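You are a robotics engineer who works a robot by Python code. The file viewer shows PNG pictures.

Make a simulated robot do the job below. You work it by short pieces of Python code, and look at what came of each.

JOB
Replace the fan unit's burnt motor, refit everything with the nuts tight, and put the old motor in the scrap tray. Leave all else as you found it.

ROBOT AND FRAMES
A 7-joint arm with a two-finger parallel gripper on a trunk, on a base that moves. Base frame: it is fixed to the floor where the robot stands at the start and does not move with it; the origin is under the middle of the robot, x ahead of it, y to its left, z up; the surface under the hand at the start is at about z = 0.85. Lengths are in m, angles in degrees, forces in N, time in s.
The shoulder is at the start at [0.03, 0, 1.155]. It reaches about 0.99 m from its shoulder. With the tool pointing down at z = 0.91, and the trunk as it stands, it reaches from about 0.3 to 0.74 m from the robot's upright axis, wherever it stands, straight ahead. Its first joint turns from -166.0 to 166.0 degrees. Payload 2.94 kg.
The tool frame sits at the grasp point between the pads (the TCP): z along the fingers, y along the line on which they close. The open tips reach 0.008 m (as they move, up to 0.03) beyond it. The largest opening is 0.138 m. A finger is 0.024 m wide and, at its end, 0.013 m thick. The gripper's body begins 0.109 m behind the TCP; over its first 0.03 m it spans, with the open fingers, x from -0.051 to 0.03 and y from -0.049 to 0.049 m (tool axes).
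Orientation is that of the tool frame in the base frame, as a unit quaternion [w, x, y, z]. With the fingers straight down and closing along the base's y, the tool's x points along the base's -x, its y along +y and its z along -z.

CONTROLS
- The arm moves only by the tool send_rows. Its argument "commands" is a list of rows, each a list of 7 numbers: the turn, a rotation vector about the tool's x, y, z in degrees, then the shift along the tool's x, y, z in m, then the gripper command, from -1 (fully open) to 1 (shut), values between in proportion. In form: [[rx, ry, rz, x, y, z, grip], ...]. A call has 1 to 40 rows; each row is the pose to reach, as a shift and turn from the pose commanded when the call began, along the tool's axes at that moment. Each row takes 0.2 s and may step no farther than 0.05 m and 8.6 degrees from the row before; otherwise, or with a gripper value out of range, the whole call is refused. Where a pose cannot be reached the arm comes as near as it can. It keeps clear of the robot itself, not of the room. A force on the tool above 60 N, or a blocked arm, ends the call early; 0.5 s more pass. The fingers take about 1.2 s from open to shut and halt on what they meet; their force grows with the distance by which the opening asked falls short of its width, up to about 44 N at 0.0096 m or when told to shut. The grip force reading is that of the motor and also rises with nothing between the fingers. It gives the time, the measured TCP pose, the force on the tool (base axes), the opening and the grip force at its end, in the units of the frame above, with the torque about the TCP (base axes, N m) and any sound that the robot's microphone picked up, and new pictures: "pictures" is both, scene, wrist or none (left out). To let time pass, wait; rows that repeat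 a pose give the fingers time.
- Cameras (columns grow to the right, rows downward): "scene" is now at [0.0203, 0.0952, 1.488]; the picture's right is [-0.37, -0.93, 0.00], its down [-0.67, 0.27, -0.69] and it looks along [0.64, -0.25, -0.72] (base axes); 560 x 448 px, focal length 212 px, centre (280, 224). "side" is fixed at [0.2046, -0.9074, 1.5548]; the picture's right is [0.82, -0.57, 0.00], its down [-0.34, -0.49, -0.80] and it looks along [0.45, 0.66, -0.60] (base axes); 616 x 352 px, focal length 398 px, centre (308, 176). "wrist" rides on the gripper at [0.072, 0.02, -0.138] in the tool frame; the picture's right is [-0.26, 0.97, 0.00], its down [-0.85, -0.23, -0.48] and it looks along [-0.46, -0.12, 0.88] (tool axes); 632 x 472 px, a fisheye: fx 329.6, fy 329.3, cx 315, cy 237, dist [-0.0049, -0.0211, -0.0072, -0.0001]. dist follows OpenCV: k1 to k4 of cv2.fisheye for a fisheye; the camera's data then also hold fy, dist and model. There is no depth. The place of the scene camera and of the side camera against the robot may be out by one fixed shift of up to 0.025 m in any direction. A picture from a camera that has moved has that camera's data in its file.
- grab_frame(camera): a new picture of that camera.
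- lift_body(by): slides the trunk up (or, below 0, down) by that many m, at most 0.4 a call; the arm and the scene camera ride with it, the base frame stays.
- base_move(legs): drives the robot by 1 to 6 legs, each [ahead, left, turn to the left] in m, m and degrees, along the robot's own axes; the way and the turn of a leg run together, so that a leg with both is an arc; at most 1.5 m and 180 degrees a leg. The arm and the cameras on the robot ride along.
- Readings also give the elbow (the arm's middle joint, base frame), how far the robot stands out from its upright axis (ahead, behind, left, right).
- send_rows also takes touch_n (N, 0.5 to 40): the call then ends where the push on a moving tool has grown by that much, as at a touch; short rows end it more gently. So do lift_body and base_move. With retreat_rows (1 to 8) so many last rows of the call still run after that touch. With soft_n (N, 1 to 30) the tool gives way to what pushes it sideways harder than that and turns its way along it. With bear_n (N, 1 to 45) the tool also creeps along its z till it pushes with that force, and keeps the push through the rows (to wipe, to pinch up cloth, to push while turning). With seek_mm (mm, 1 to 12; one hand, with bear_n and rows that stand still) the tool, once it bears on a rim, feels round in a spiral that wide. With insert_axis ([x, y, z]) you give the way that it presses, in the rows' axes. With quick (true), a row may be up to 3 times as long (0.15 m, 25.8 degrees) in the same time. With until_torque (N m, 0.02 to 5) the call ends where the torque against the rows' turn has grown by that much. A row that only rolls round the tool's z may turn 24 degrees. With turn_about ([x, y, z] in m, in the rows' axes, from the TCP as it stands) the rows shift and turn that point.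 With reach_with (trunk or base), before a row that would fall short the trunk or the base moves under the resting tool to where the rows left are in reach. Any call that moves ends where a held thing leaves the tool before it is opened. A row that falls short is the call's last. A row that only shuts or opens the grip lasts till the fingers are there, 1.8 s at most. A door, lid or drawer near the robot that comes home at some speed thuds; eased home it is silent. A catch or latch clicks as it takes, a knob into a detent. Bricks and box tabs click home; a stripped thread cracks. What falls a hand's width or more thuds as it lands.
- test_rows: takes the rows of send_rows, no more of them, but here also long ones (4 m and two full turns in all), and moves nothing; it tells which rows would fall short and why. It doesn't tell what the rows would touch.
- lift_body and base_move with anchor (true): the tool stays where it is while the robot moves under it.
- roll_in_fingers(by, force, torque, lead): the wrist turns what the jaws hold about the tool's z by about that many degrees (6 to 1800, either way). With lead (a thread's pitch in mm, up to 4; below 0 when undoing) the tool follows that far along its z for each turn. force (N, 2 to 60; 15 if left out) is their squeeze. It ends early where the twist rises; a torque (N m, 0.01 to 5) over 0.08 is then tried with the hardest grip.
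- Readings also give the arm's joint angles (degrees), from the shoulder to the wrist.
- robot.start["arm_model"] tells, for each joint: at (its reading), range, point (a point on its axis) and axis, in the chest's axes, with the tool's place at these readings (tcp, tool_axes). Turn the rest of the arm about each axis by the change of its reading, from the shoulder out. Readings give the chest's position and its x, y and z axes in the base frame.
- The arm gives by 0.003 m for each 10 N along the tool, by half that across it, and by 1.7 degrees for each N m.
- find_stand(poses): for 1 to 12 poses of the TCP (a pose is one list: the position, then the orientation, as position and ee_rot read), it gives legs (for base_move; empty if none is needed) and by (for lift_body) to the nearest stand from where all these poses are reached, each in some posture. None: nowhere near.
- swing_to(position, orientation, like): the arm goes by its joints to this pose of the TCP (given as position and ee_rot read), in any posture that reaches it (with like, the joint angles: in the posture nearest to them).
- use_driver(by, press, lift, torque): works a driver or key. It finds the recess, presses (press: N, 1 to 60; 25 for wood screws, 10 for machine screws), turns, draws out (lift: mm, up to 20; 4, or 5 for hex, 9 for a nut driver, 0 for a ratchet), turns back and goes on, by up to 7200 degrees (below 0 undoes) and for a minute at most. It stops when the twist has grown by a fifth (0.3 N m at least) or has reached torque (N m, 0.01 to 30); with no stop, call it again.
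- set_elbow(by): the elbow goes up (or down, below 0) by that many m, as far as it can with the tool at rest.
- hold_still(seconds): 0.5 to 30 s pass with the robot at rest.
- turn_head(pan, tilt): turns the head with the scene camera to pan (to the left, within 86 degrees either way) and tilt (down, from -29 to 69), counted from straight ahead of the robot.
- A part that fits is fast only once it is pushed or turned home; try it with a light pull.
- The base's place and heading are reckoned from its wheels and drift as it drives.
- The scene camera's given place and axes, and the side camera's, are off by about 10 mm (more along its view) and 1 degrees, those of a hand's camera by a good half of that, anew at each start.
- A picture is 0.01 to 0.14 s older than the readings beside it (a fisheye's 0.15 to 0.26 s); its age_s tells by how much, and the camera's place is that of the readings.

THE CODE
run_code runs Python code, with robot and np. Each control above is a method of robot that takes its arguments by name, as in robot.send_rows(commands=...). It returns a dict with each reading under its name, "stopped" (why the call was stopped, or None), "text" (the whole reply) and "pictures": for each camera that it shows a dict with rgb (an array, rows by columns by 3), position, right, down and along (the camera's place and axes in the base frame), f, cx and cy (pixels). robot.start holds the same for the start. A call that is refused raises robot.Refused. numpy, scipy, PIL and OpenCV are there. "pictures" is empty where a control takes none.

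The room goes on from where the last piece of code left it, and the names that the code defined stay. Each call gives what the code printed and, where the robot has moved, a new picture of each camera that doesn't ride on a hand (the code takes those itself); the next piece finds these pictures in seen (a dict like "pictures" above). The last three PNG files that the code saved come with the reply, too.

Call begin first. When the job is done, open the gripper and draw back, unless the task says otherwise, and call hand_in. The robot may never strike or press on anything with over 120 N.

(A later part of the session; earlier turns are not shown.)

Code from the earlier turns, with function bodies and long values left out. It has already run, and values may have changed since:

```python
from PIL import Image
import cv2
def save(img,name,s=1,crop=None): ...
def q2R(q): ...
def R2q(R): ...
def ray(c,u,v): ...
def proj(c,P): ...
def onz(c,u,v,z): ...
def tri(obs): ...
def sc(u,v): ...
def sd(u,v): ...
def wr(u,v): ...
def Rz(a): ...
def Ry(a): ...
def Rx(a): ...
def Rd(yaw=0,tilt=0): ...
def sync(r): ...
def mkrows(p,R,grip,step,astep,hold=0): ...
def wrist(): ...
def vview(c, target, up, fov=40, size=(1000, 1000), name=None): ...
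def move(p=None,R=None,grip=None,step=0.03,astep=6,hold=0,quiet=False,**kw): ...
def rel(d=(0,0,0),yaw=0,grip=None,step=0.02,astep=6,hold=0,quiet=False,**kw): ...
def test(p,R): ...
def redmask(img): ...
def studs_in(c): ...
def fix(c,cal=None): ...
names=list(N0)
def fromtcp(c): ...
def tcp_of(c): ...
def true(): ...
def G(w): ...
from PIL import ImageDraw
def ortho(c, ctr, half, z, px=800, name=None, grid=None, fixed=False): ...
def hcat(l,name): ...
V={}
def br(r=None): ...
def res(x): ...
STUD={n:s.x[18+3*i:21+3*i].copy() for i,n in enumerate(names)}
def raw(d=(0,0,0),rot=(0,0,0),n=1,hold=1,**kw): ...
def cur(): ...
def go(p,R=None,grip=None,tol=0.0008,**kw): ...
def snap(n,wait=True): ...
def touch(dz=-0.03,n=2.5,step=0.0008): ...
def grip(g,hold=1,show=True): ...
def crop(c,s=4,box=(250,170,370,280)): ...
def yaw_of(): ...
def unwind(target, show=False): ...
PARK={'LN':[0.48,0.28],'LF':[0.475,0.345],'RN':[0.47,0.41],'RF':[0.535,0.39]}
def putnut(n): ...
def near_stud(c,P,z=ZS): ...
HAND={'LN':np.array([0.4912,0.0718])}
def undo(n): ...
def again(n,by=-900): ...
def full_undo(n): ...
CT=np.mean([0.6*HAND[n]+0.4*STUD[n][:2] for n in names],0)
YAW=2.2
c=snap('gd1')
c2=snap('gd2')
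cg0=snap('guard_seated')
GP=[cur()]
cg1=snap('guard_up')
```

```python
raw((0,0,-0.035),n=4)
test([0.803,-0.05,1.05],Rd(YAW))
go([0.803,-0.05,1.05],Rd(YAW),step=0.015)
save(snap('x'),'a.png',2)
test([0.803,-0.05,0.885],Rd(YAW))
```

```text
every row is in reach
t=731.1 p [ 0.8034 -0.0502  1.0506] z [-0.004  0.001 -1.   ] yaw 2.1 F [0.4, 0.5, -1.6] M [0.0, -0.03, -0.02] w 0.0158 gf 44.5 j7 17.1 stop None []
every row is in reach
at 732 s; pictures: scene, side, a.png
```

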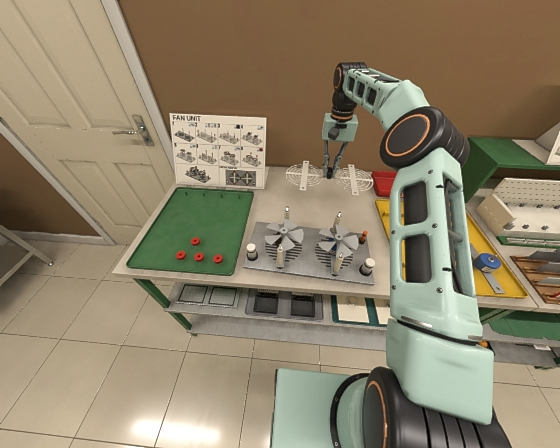

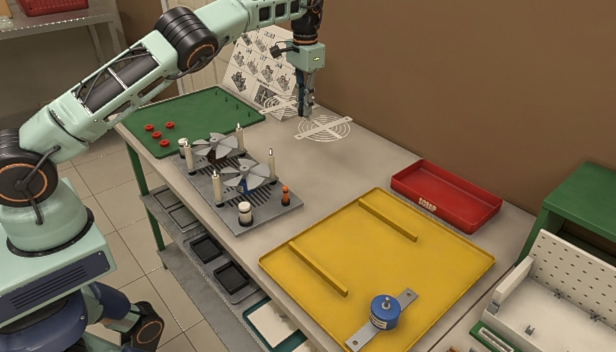

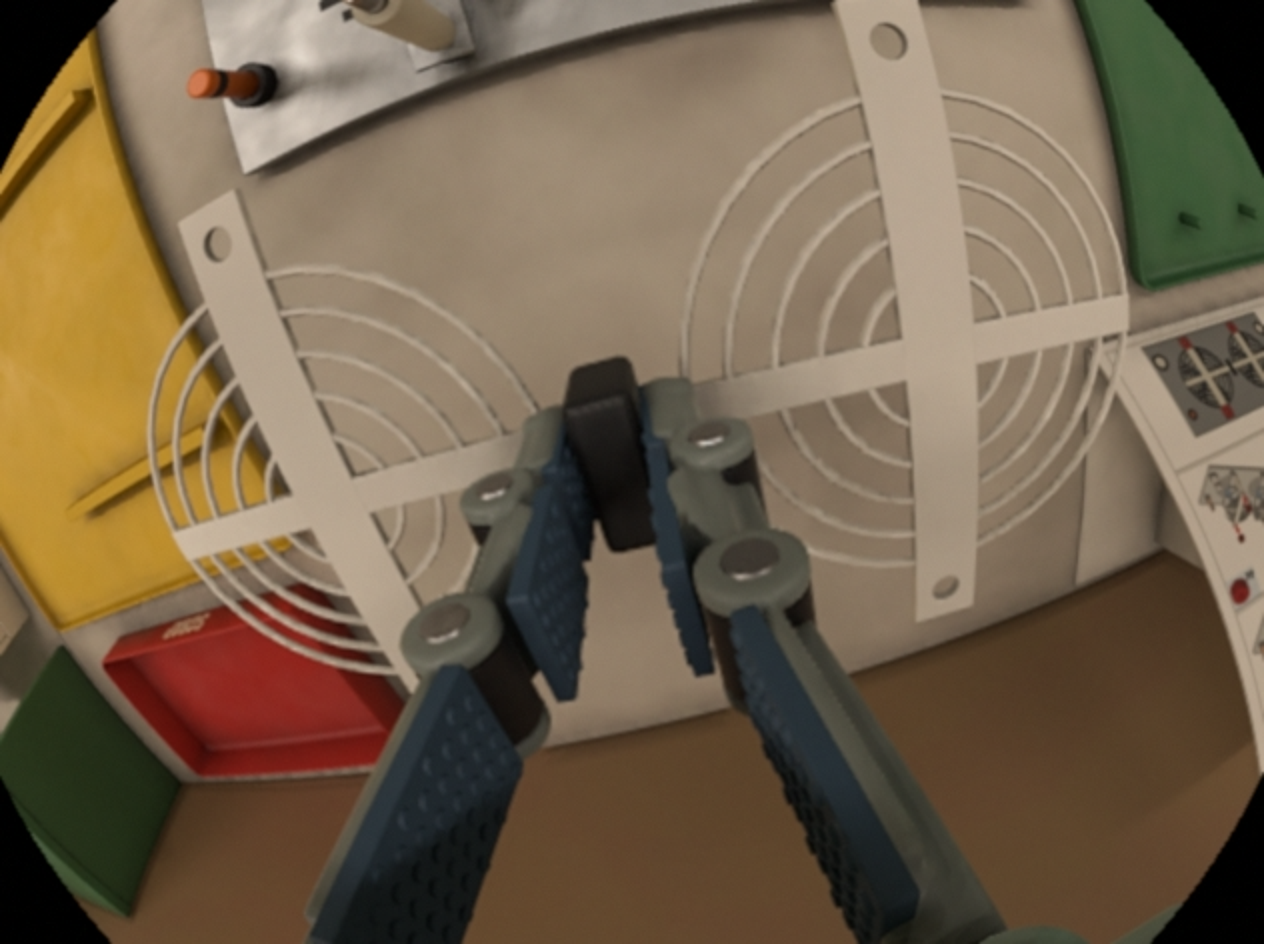

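```python
go([0.803,-0.05,0.90],Rd(YAW),step=0.012)
p=touch(-0.025,2.5,0.0008); PARK['guard']=cur()
grip(G(0.034)); snap('guard_park')
raw((0,0,-0.05),n=5)
move([0.75,0.0,1.08],Rd(YAW),grip=G(0.09),quiet=True)
ML=np.array([(STUD['LN'][0]+STUD['LF'][0])/2+0.0005,(STUD['LN'][1]+STUD['LF'][1])/2-0.0003]); print(ML)
go([ML[0]+0.03,ML[1]-0.01,1.04],Rd(YAW),grip=G(0.10)); c=snap('i1'); save(c,'a.png',2)
go([ML[0]+0.03,ML[1]-0.04,1.04],Rd(YAW+90),grip=G(0.10)); c=snap('i2'); save(c,'b.png',2)
```

```text
t=735.8 p [ 0.8043 -0.0499  0.9006] z [ 0.002  0.001 -1.   ] yaw 2.0 F [-0.8, -0.5, -1.6] M [0.0, 0.04, 0.01] w 0.0158 gf 44.2 j7 20.7 stop None []
touch [ 0.8047 -0.0498  0.8881] F [-0.03, 0.1, -2.38] M [0.01, 0.0, 0.0] w 0.0158 | stopped in row 21: the force on the tool
t=742.2 p [ 0.8057 -0.0489  0.8877] z [-0.002  0.001 -1.   ] yaw 2.1 F [-0.53, -0.12, 0.13] M [0.02, 0.0, 0.0] w 0.0343 gf 0.4 j7 20.3 stop None []
[0.5726 0.0748]
t=748.7 p [0.6027 0.0658 1.0414] z [-0.002 -0.002 -1.   ] yaw 2.0 F [0.6, 0.2, 0.0] M [-0.03, 0.01, -0.02] w 0.0998 gf 0.1 j7 41.3 stop None []
t=753.8 p [0.6032 0.0362 1.0404] z [ 0.003  0.003 -1.   ] yaw 92.1 F [0.2, 0.4, 0.3] M [-0.01, 0.01, -0.01] w 0.1002 gf 0.0 j7 -40.9 stop None []
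at 754 s; pictures: scene, side, a.png, b.png
```

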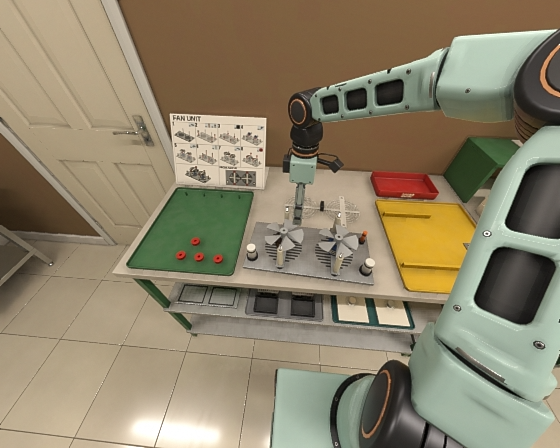

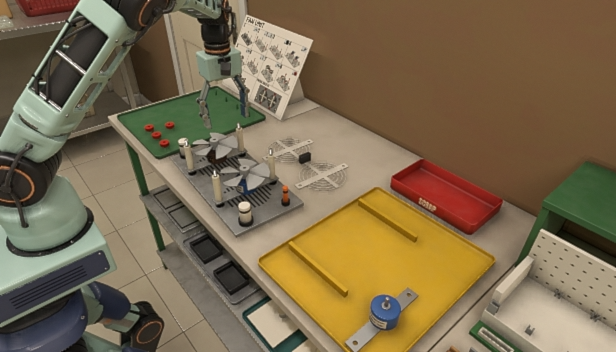

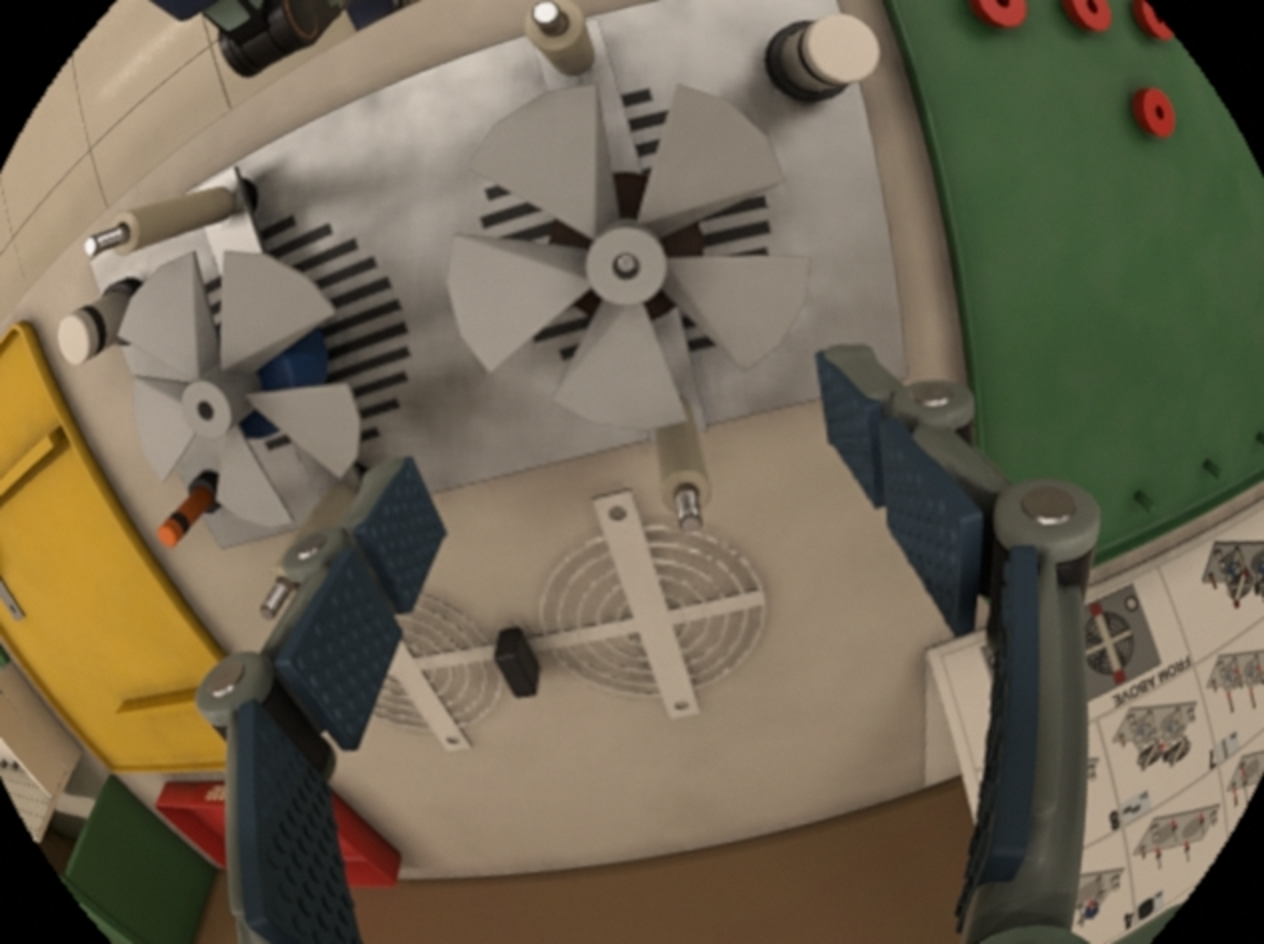

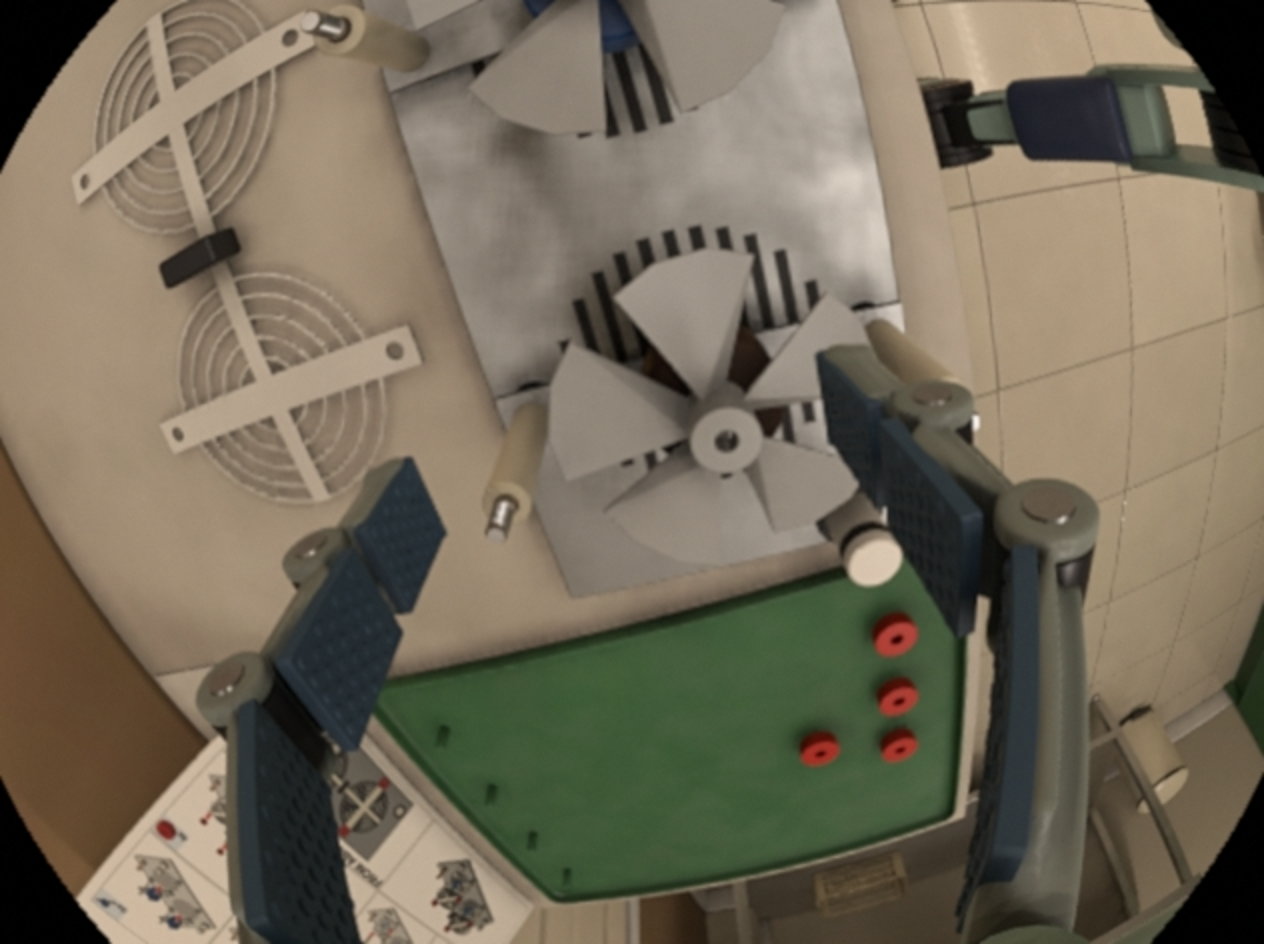

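```python
print(tri([(fix(V['i1']),627/2-.25,265/2-.25),(fix(V['i2']),726/2-.25,441/2-.25)]))
# view from the left side (green tray side), looking toward -y
move([0.58,0.10,1.08],Rd(0),grip=-1,quiet=True)
move([0.575,0.15,1.06],Rd(-75),quiet=True)
test([0.575,0.20,0.97],Rd(-75,35))
move([0.575,0.20,0.98],Rd(-75,35))
c=snap('s1'); save(c,'a.png',2)
vview(fix(c),[ML[0],ML[1],0.915],[0,0,1],50,(1400,1000),'b.png');
```

```text
(array([0.5729, 0.0751, 0.9496]), [array([0.2, 0.3]), array([ 0.3, -0.2])])
every row is in reach
t=762.6 p [0.5735 0.1982 0.9818] z [ 0.15  -0.552 -0.82 ] yaw -75.1 F [0.3, 0.6, 0.5] M [0.02, -0.02, 0.0] w 0.1379 gf 0.1 j7 140.8 stop None []
at 763 s; pictures: scene, side, a.png, b.png
```

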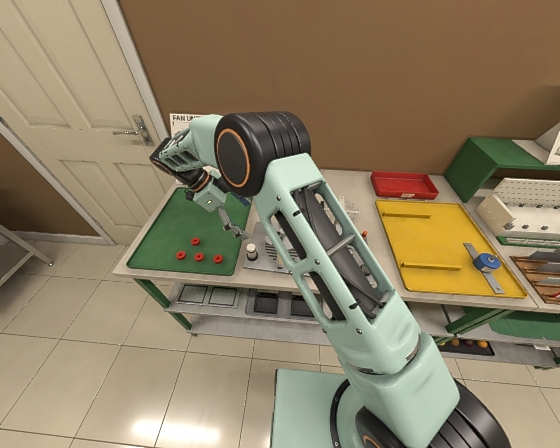

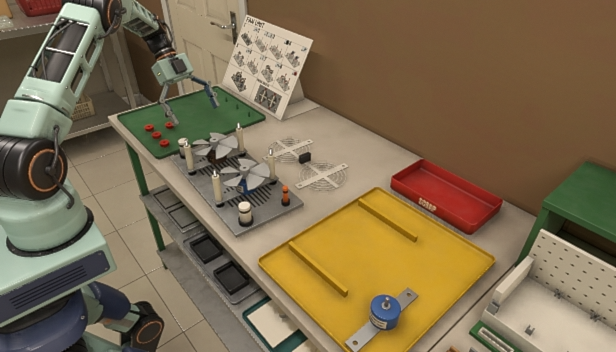

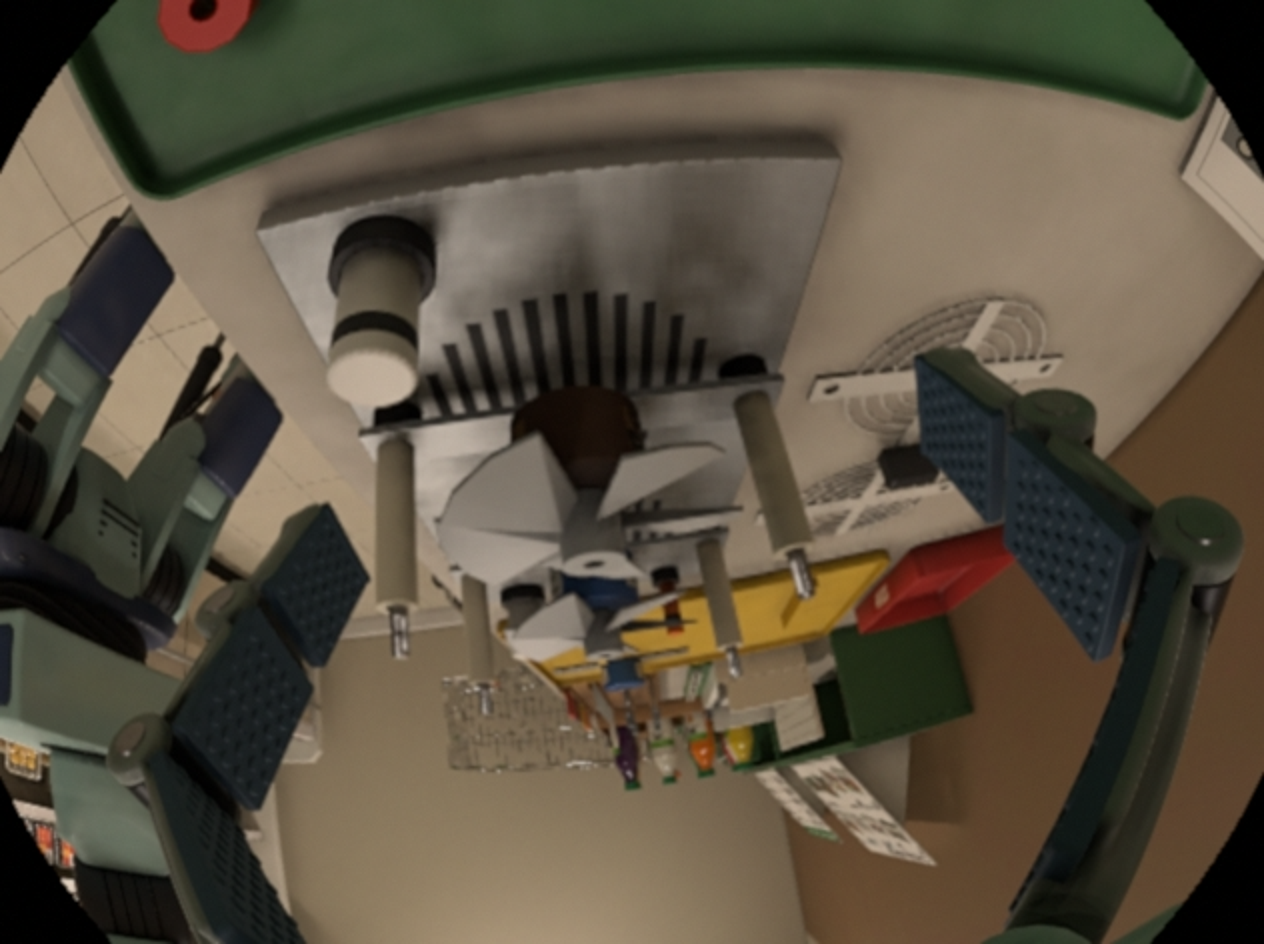

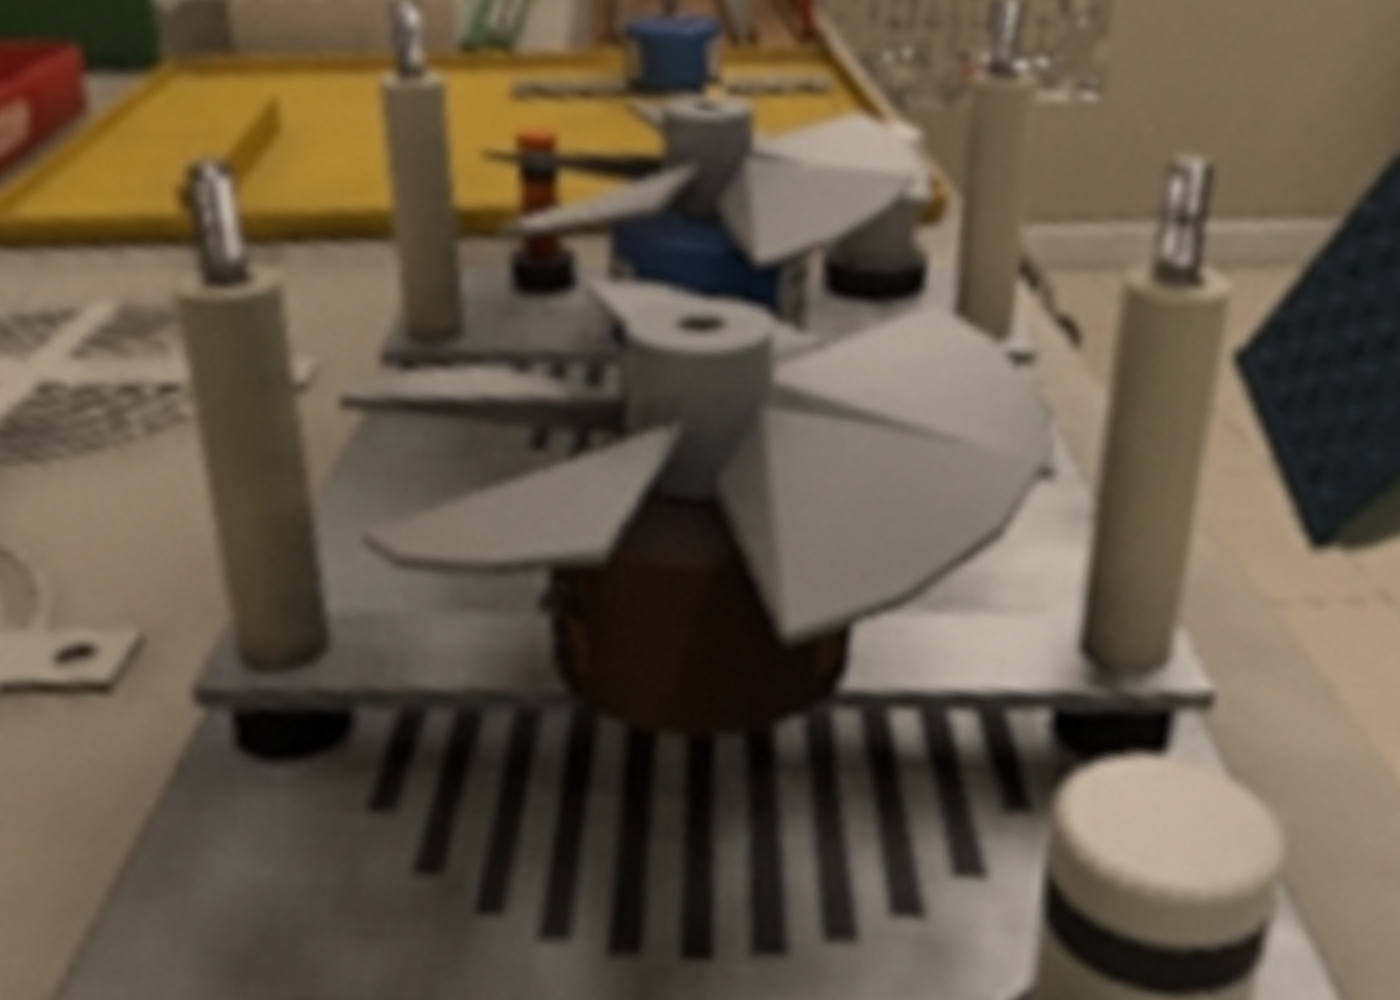

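```python
def vplane(c,P0,P1,zr=(0.845,0.99),ext=0.03,s=0.00016,name=None):
    c=fix(c); P0=np.array(P0[:2]); P1=np.array(P1[:2]); L=np.linalg.norm(P1-P0); e=(P1-P0)/L
    T=np.arange(-ext,L+ext,s); Z=np.arange(zr[1],zr[0],-s)
    TT,ZZ=np.meshgrid(T,Z); P=np.stack([P0[0]+e[0]*TT,P0[1]+e[1]*TT,ZZ],-1)
    uv=proj(c,P).astype(np.float32); img=cv2.remap(c['rgb'],uv[...,0],uv[...,1],cv2.INTER_CUBIC)
    img=(255*(img/255.)**0.7).astype(np.uint8)
    im=Image.fromarray(img); d=ImageDraw.Draw(im)
    for z in np.arange(np.ceil(zr[0]*100),zr[1]*100)/100:
        r_=(zr[1]-z)/s; d.text((2,r_-10),'%.2f'%z,fill=(0,255,255))
        for t in np.arange(-0.02,L+ext,0.01):
            c_=(t+ext)/s; d.line([c_-3,r_,c_+3,r_],fill=(0,255,255)); d.line([c_,r_-3,c_,r_+3],fill=(0,255,255))
    if name: im.save(name)
    return np.array(im)
vplane(V['s1'],STUD['LF'],STUD['LN'],name='a.png')
hcat([ortho(V[k],ML,0.075,0.9496,750,None,0.01) for k in ('i1','i2')],'b.png')
```

```text
at 763 s; pictures: a.png, b.png
```

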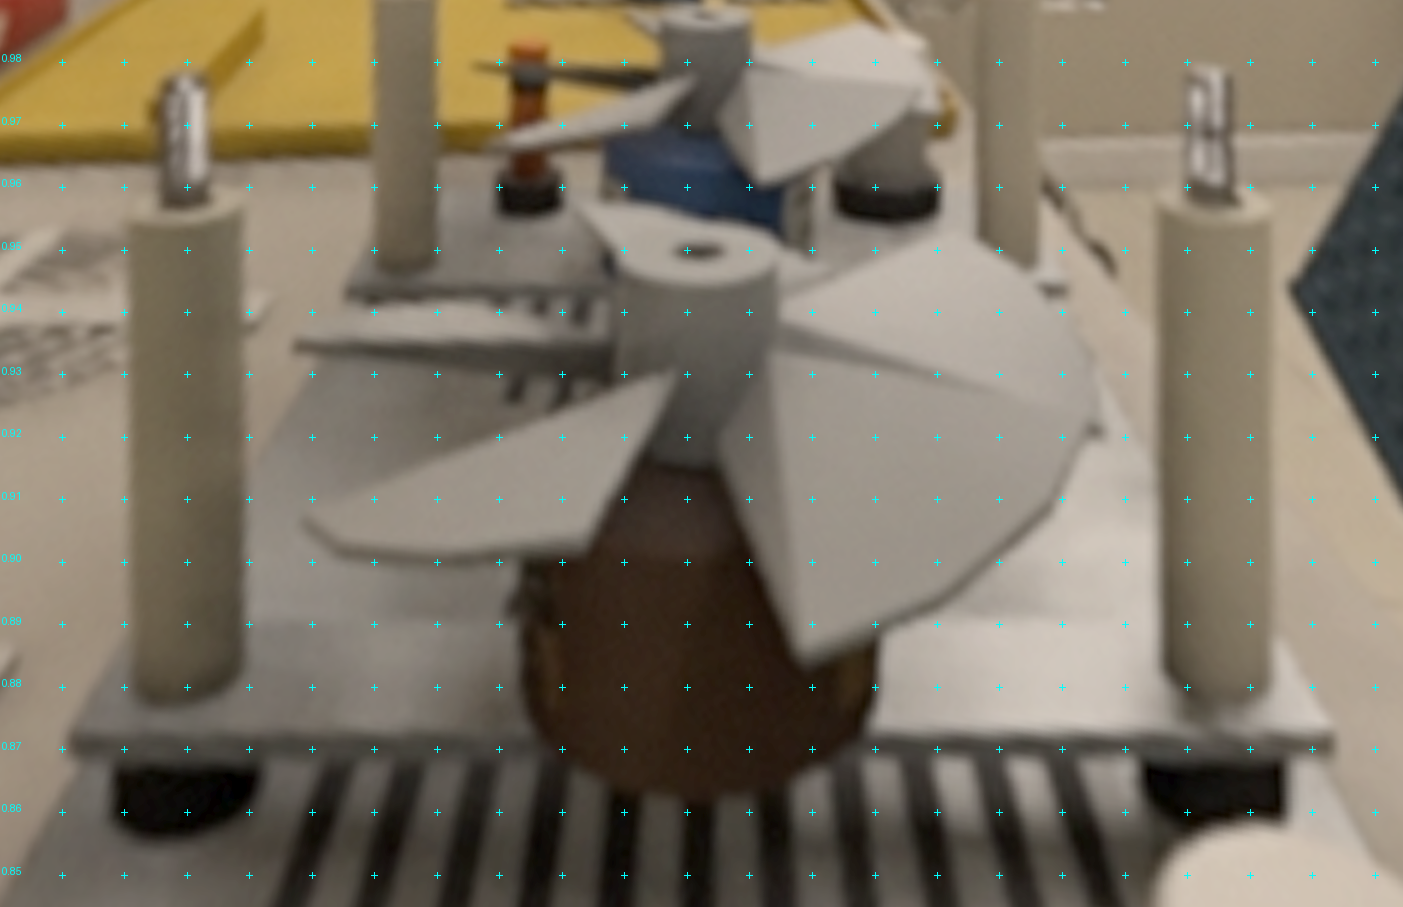

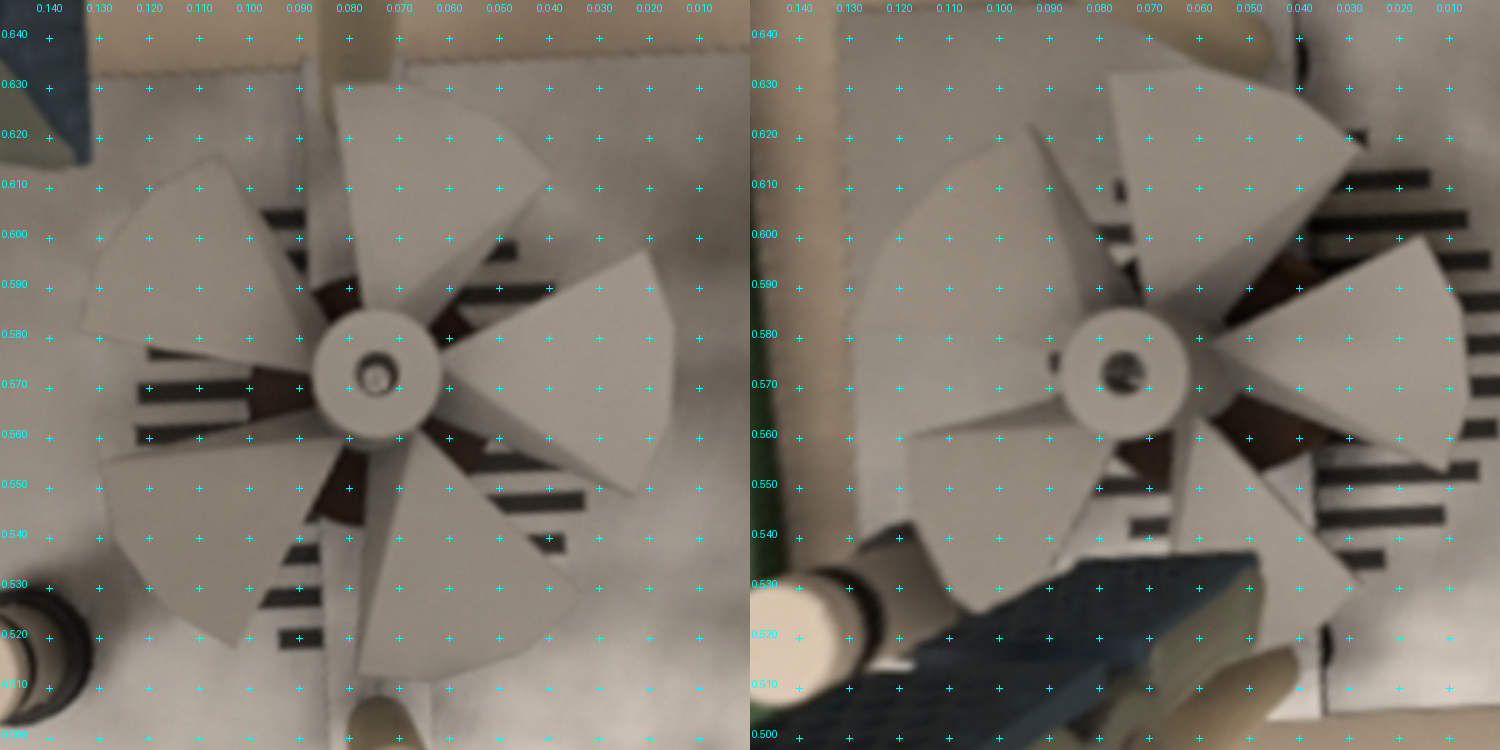

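```python
SX={n:0.6*HAND[n]+0.4*STUD[n][:2] for n in names}; print(SX)
move([0.575,0.17,1.07],Rd(-60,0),quiet=True)
def takespacer(n):
    x,y=SX[n]
    move([x,y,1.06],Rd(YAW),grip=G(0.034),quiet=True)
    go([x,y,1.02],Rd(YAW))
    go([x,y,0.970],Rd(YAW),step=0.008)
    grip(G(0.021),show=False); grip(1)
    c0=snap('sp_seat'+n); L=[cur()[0]]
    for i in range(7):
        r=raw((0,0,-0.016),n=4,hold=3); p=cur()[0]; L.append(p); print(p,r['mean force'],r['gripper_width'])
        if np.linalg.norm(r['mean force'])>8: print('force!'); break
    c1=snap('sp_up'+n); save(c0,'a.png',2); save(c1,'b.png',2)
    return L
SPL={}
SPL['LN']=takespacer('LN')
```

```text
{'LN': array([0.4907, 0.0717]), 'LF': array([0.6544, 0.0777]), 'RF': array([ 0.6616, -0.0985]), 'RN': array([ 0.497 , -0.1043])}
t=769.5 p [0.4913 0.0719 1.0199] z [-0.002  0.004 -1.   ] yaw 2.3 F [0.4, -0.3, 0.0] M [-0.02, -0.02, -0.01] w 0.034 gf 0.0 j7 46.6 stop None []
t=772.2 p [0.4902 0.071  0.9693] z [ 0.006  0.008 -1.   ] yaw 1.8 F [-0.4, 0.2, -0.1] M [-0.02, 0.0, 0.01] w 0.034 gf 0.0 j7 51.6 stop None []
t=774.6 p [0.4903 0.0711 0.9691] z [ 0.006  0.007 -1.   ] yaw 1.8 F [-0.27, 0.23, -0.1] M [-0.01, 0.01, 0.0] w 0.018 gf 43.7 j7 51.6 stop None []
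[0.4902 0.0713 0.9873] [0.32, -0.79, -0.29] 0.018
[0.4915 0.0717 1.0038] [-0.08, -0.16, 0.29] 0.018
[0.4908 0.0719 1.0186] [0.56, -1.22, -0.31] 0.018
[0.4912 0.0706 1.0355] [0.55, 0.76, -0.47] 0.018
[0.4889 0.0718 1.0505] [0.45, 0.0, 0.02] 0.018
[0.4908 0.0718 1.0667] [-0.31, -0.24, -0.14] 0.018
[0.4902 0.0717 1.0831] [-0.1, 0.06, -0.26] 0.018
at 786 s; pictures: scene, side, a.png, b.png
```

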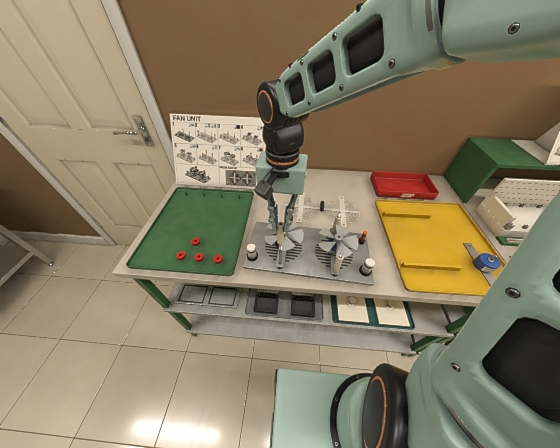

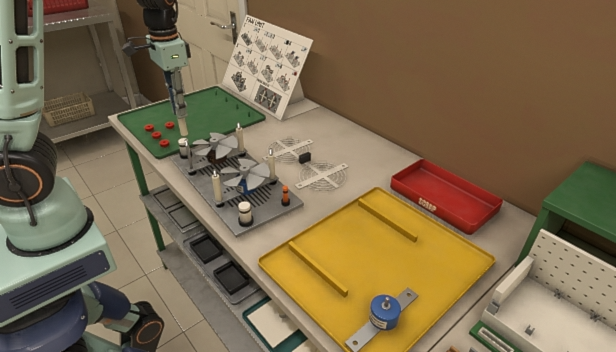

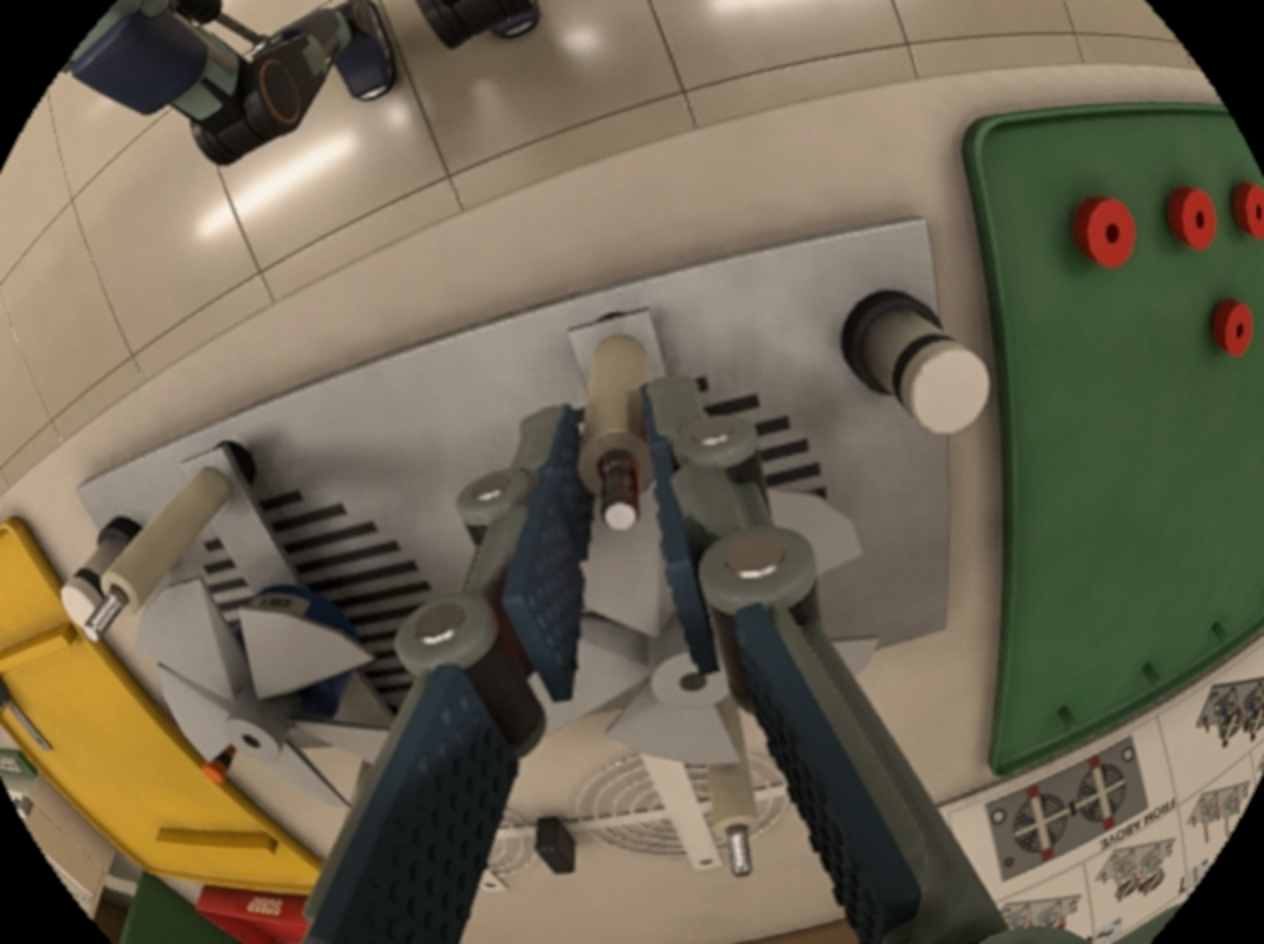

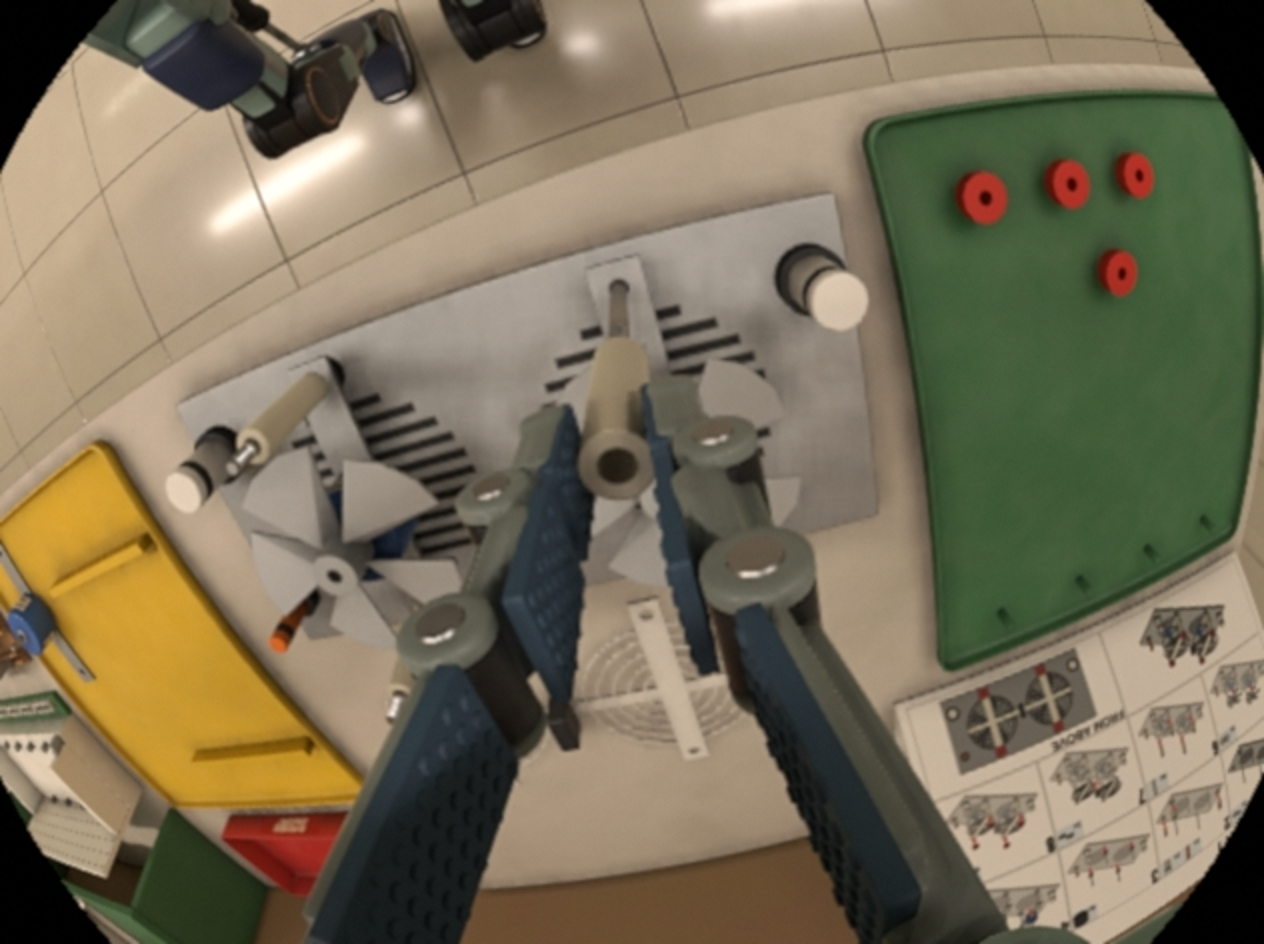

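```python
def putspacer(n,x,y):
    move([x,y,1.09],Rd(YAW),quiet=True,step=0.02)
    go([x,y,0.955],Rd(YAW),step=0.015)
    p=touch(-0.02,1.5,0.0005); PARK['sp'+n]=cur()
    c0=snap('sp_park0'+n)
    grip(G(0.0215),show=False); grip(G(0.036))
    c1=snap('sp_park'+n)
    raw((0,0,-0.05),n=8); c2=snap('sp_park2'+n)
    hcat([crop(c,4,(250,140,370,280)) for c in (c0,c1,c2)],'a.png')
    rel([0,0,0.07],quiet=True)
putspacer('LN',0.565,0.29)
```

```text
t=792.3 p [0.5658 0.2898 0.9557] z [ 0.     0.007 -1.   ] yaw 2.3 F [0.1, -0.8, 0.3] M [0.01, -0.04, 0.02] w 0.018 gf 43.7 j7 63.0 stop None []
touch [0.5657 0.2903 0.9398] F [-0.24, 0.11, 0.13] M [-0.02, 0.04, -0.03] w 0.018 | stopped in row 30: the force on the tool
t=802.5 p [0.5652 0.2902 0.9398] z [ 0.     0.007 -1.   ] yaw 2.3 F [0.03, 0.06, 0.0] M [-0.02, 0.01, -0.03] w 0.0355 gf 0.0 j7 63.3 stop None []
at 807 s; pictures: scene, side, a.png
```

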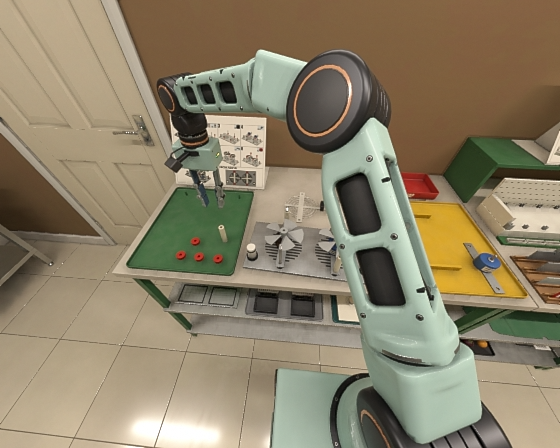

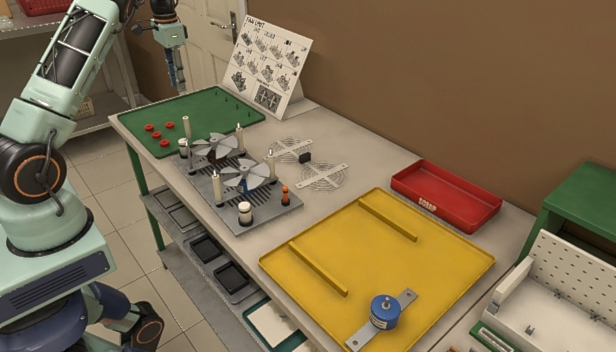

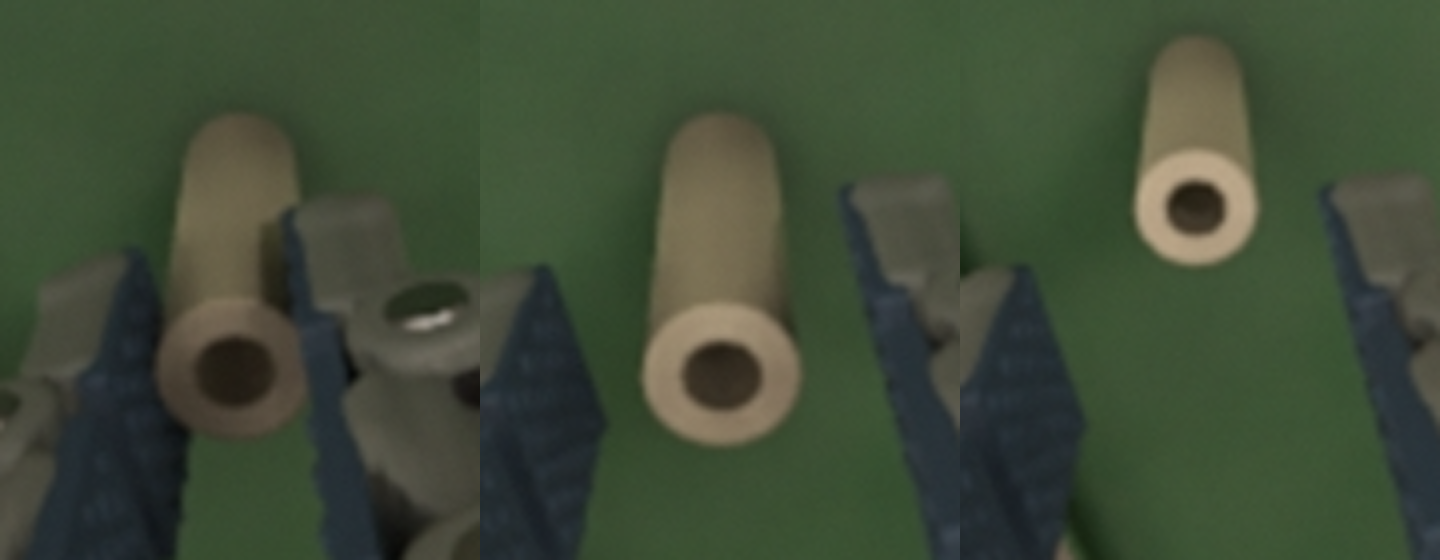

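```python
SPL['LF']=takespacer('LF')
if cur()[0][2]>1.075: putspacer('LF',0.64,0.29)
```

```text
t=810.6 p [0.6541 0.0778 1.02  ] z [-0.003 -0.003 -1.   ] yaw 2.5 F [0.3, -0.6, -0.6] M [0.03, 0.02, -0.01] w 0.0339 gf 0.0 j7 40.3 stop None []
t=813.5 p [0.6545 0.0775 0.9696] z [-0.005 -0.003 -1.   ] yaw 2.0 F [0.4, 0.6, 0.1] M [0.01, 0.01, -0.01] w 0.0339 gf 0.1 j7 41.9 stop None []
t=815.8 p [0.6544 0.0774 0.9696] z [-0.005 -0.003 -1.   ] yaw 2.0 F [0.1, 0.34, -0.2] M [-0.02, -0.02, 0.0] w 0.018 gf 43.7 j7 42.0 stop None []
[0.6551 0.0782 0.9855] [0.13, -0.35, -0.37] 0.018
[0.6538 0.0779 1.0006] [0.59, -0.76, -0.22] 0.018
[0.656  0.0777 1.0163] [-0.21, -0.14, -0.16] 0.018
[0.6552 0.078  1.033 ] [-0.49, -0.43, 0.03] 0.018
[0.655  0.0781 1.0484] [-0.05, -0.28, -0.02] 0.018
[0.6551 0.0781 1.0645] [0.05, 0.18, -0.02] 0.018
[0.6556 0.0791 1.0803] [0.26, 0.58, 0.27] 0.018
t=833.3 p [0.6394 0.2897 0.9539] z [ 0.001  0.004 -1.   ] yaw 2.0 F [0.0, -0.4, -0.2] M [-0.02, 0.02, -0.03] w 0.018 gf 44.2 j7 53.5 stop None []
touch [0.641  0.2894 0.9395] F [0.22, 0.17, 0.51] M [0.03, -0.01, 0.01] w 0.018 | stopped in row 30: the force on the tool
t=843.3 p [0.641  0.2894 0.9395] z [ 0.001  0.003 -1.   ] yaw 2.0 F [-0.22, 0.14, -0.05] M [0.02, 0.01, -0.02] w 0.0358 gf 0.1 j7 53.5 stop None []
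at 847 s; pictures: scene, side, b.png, a.png
```

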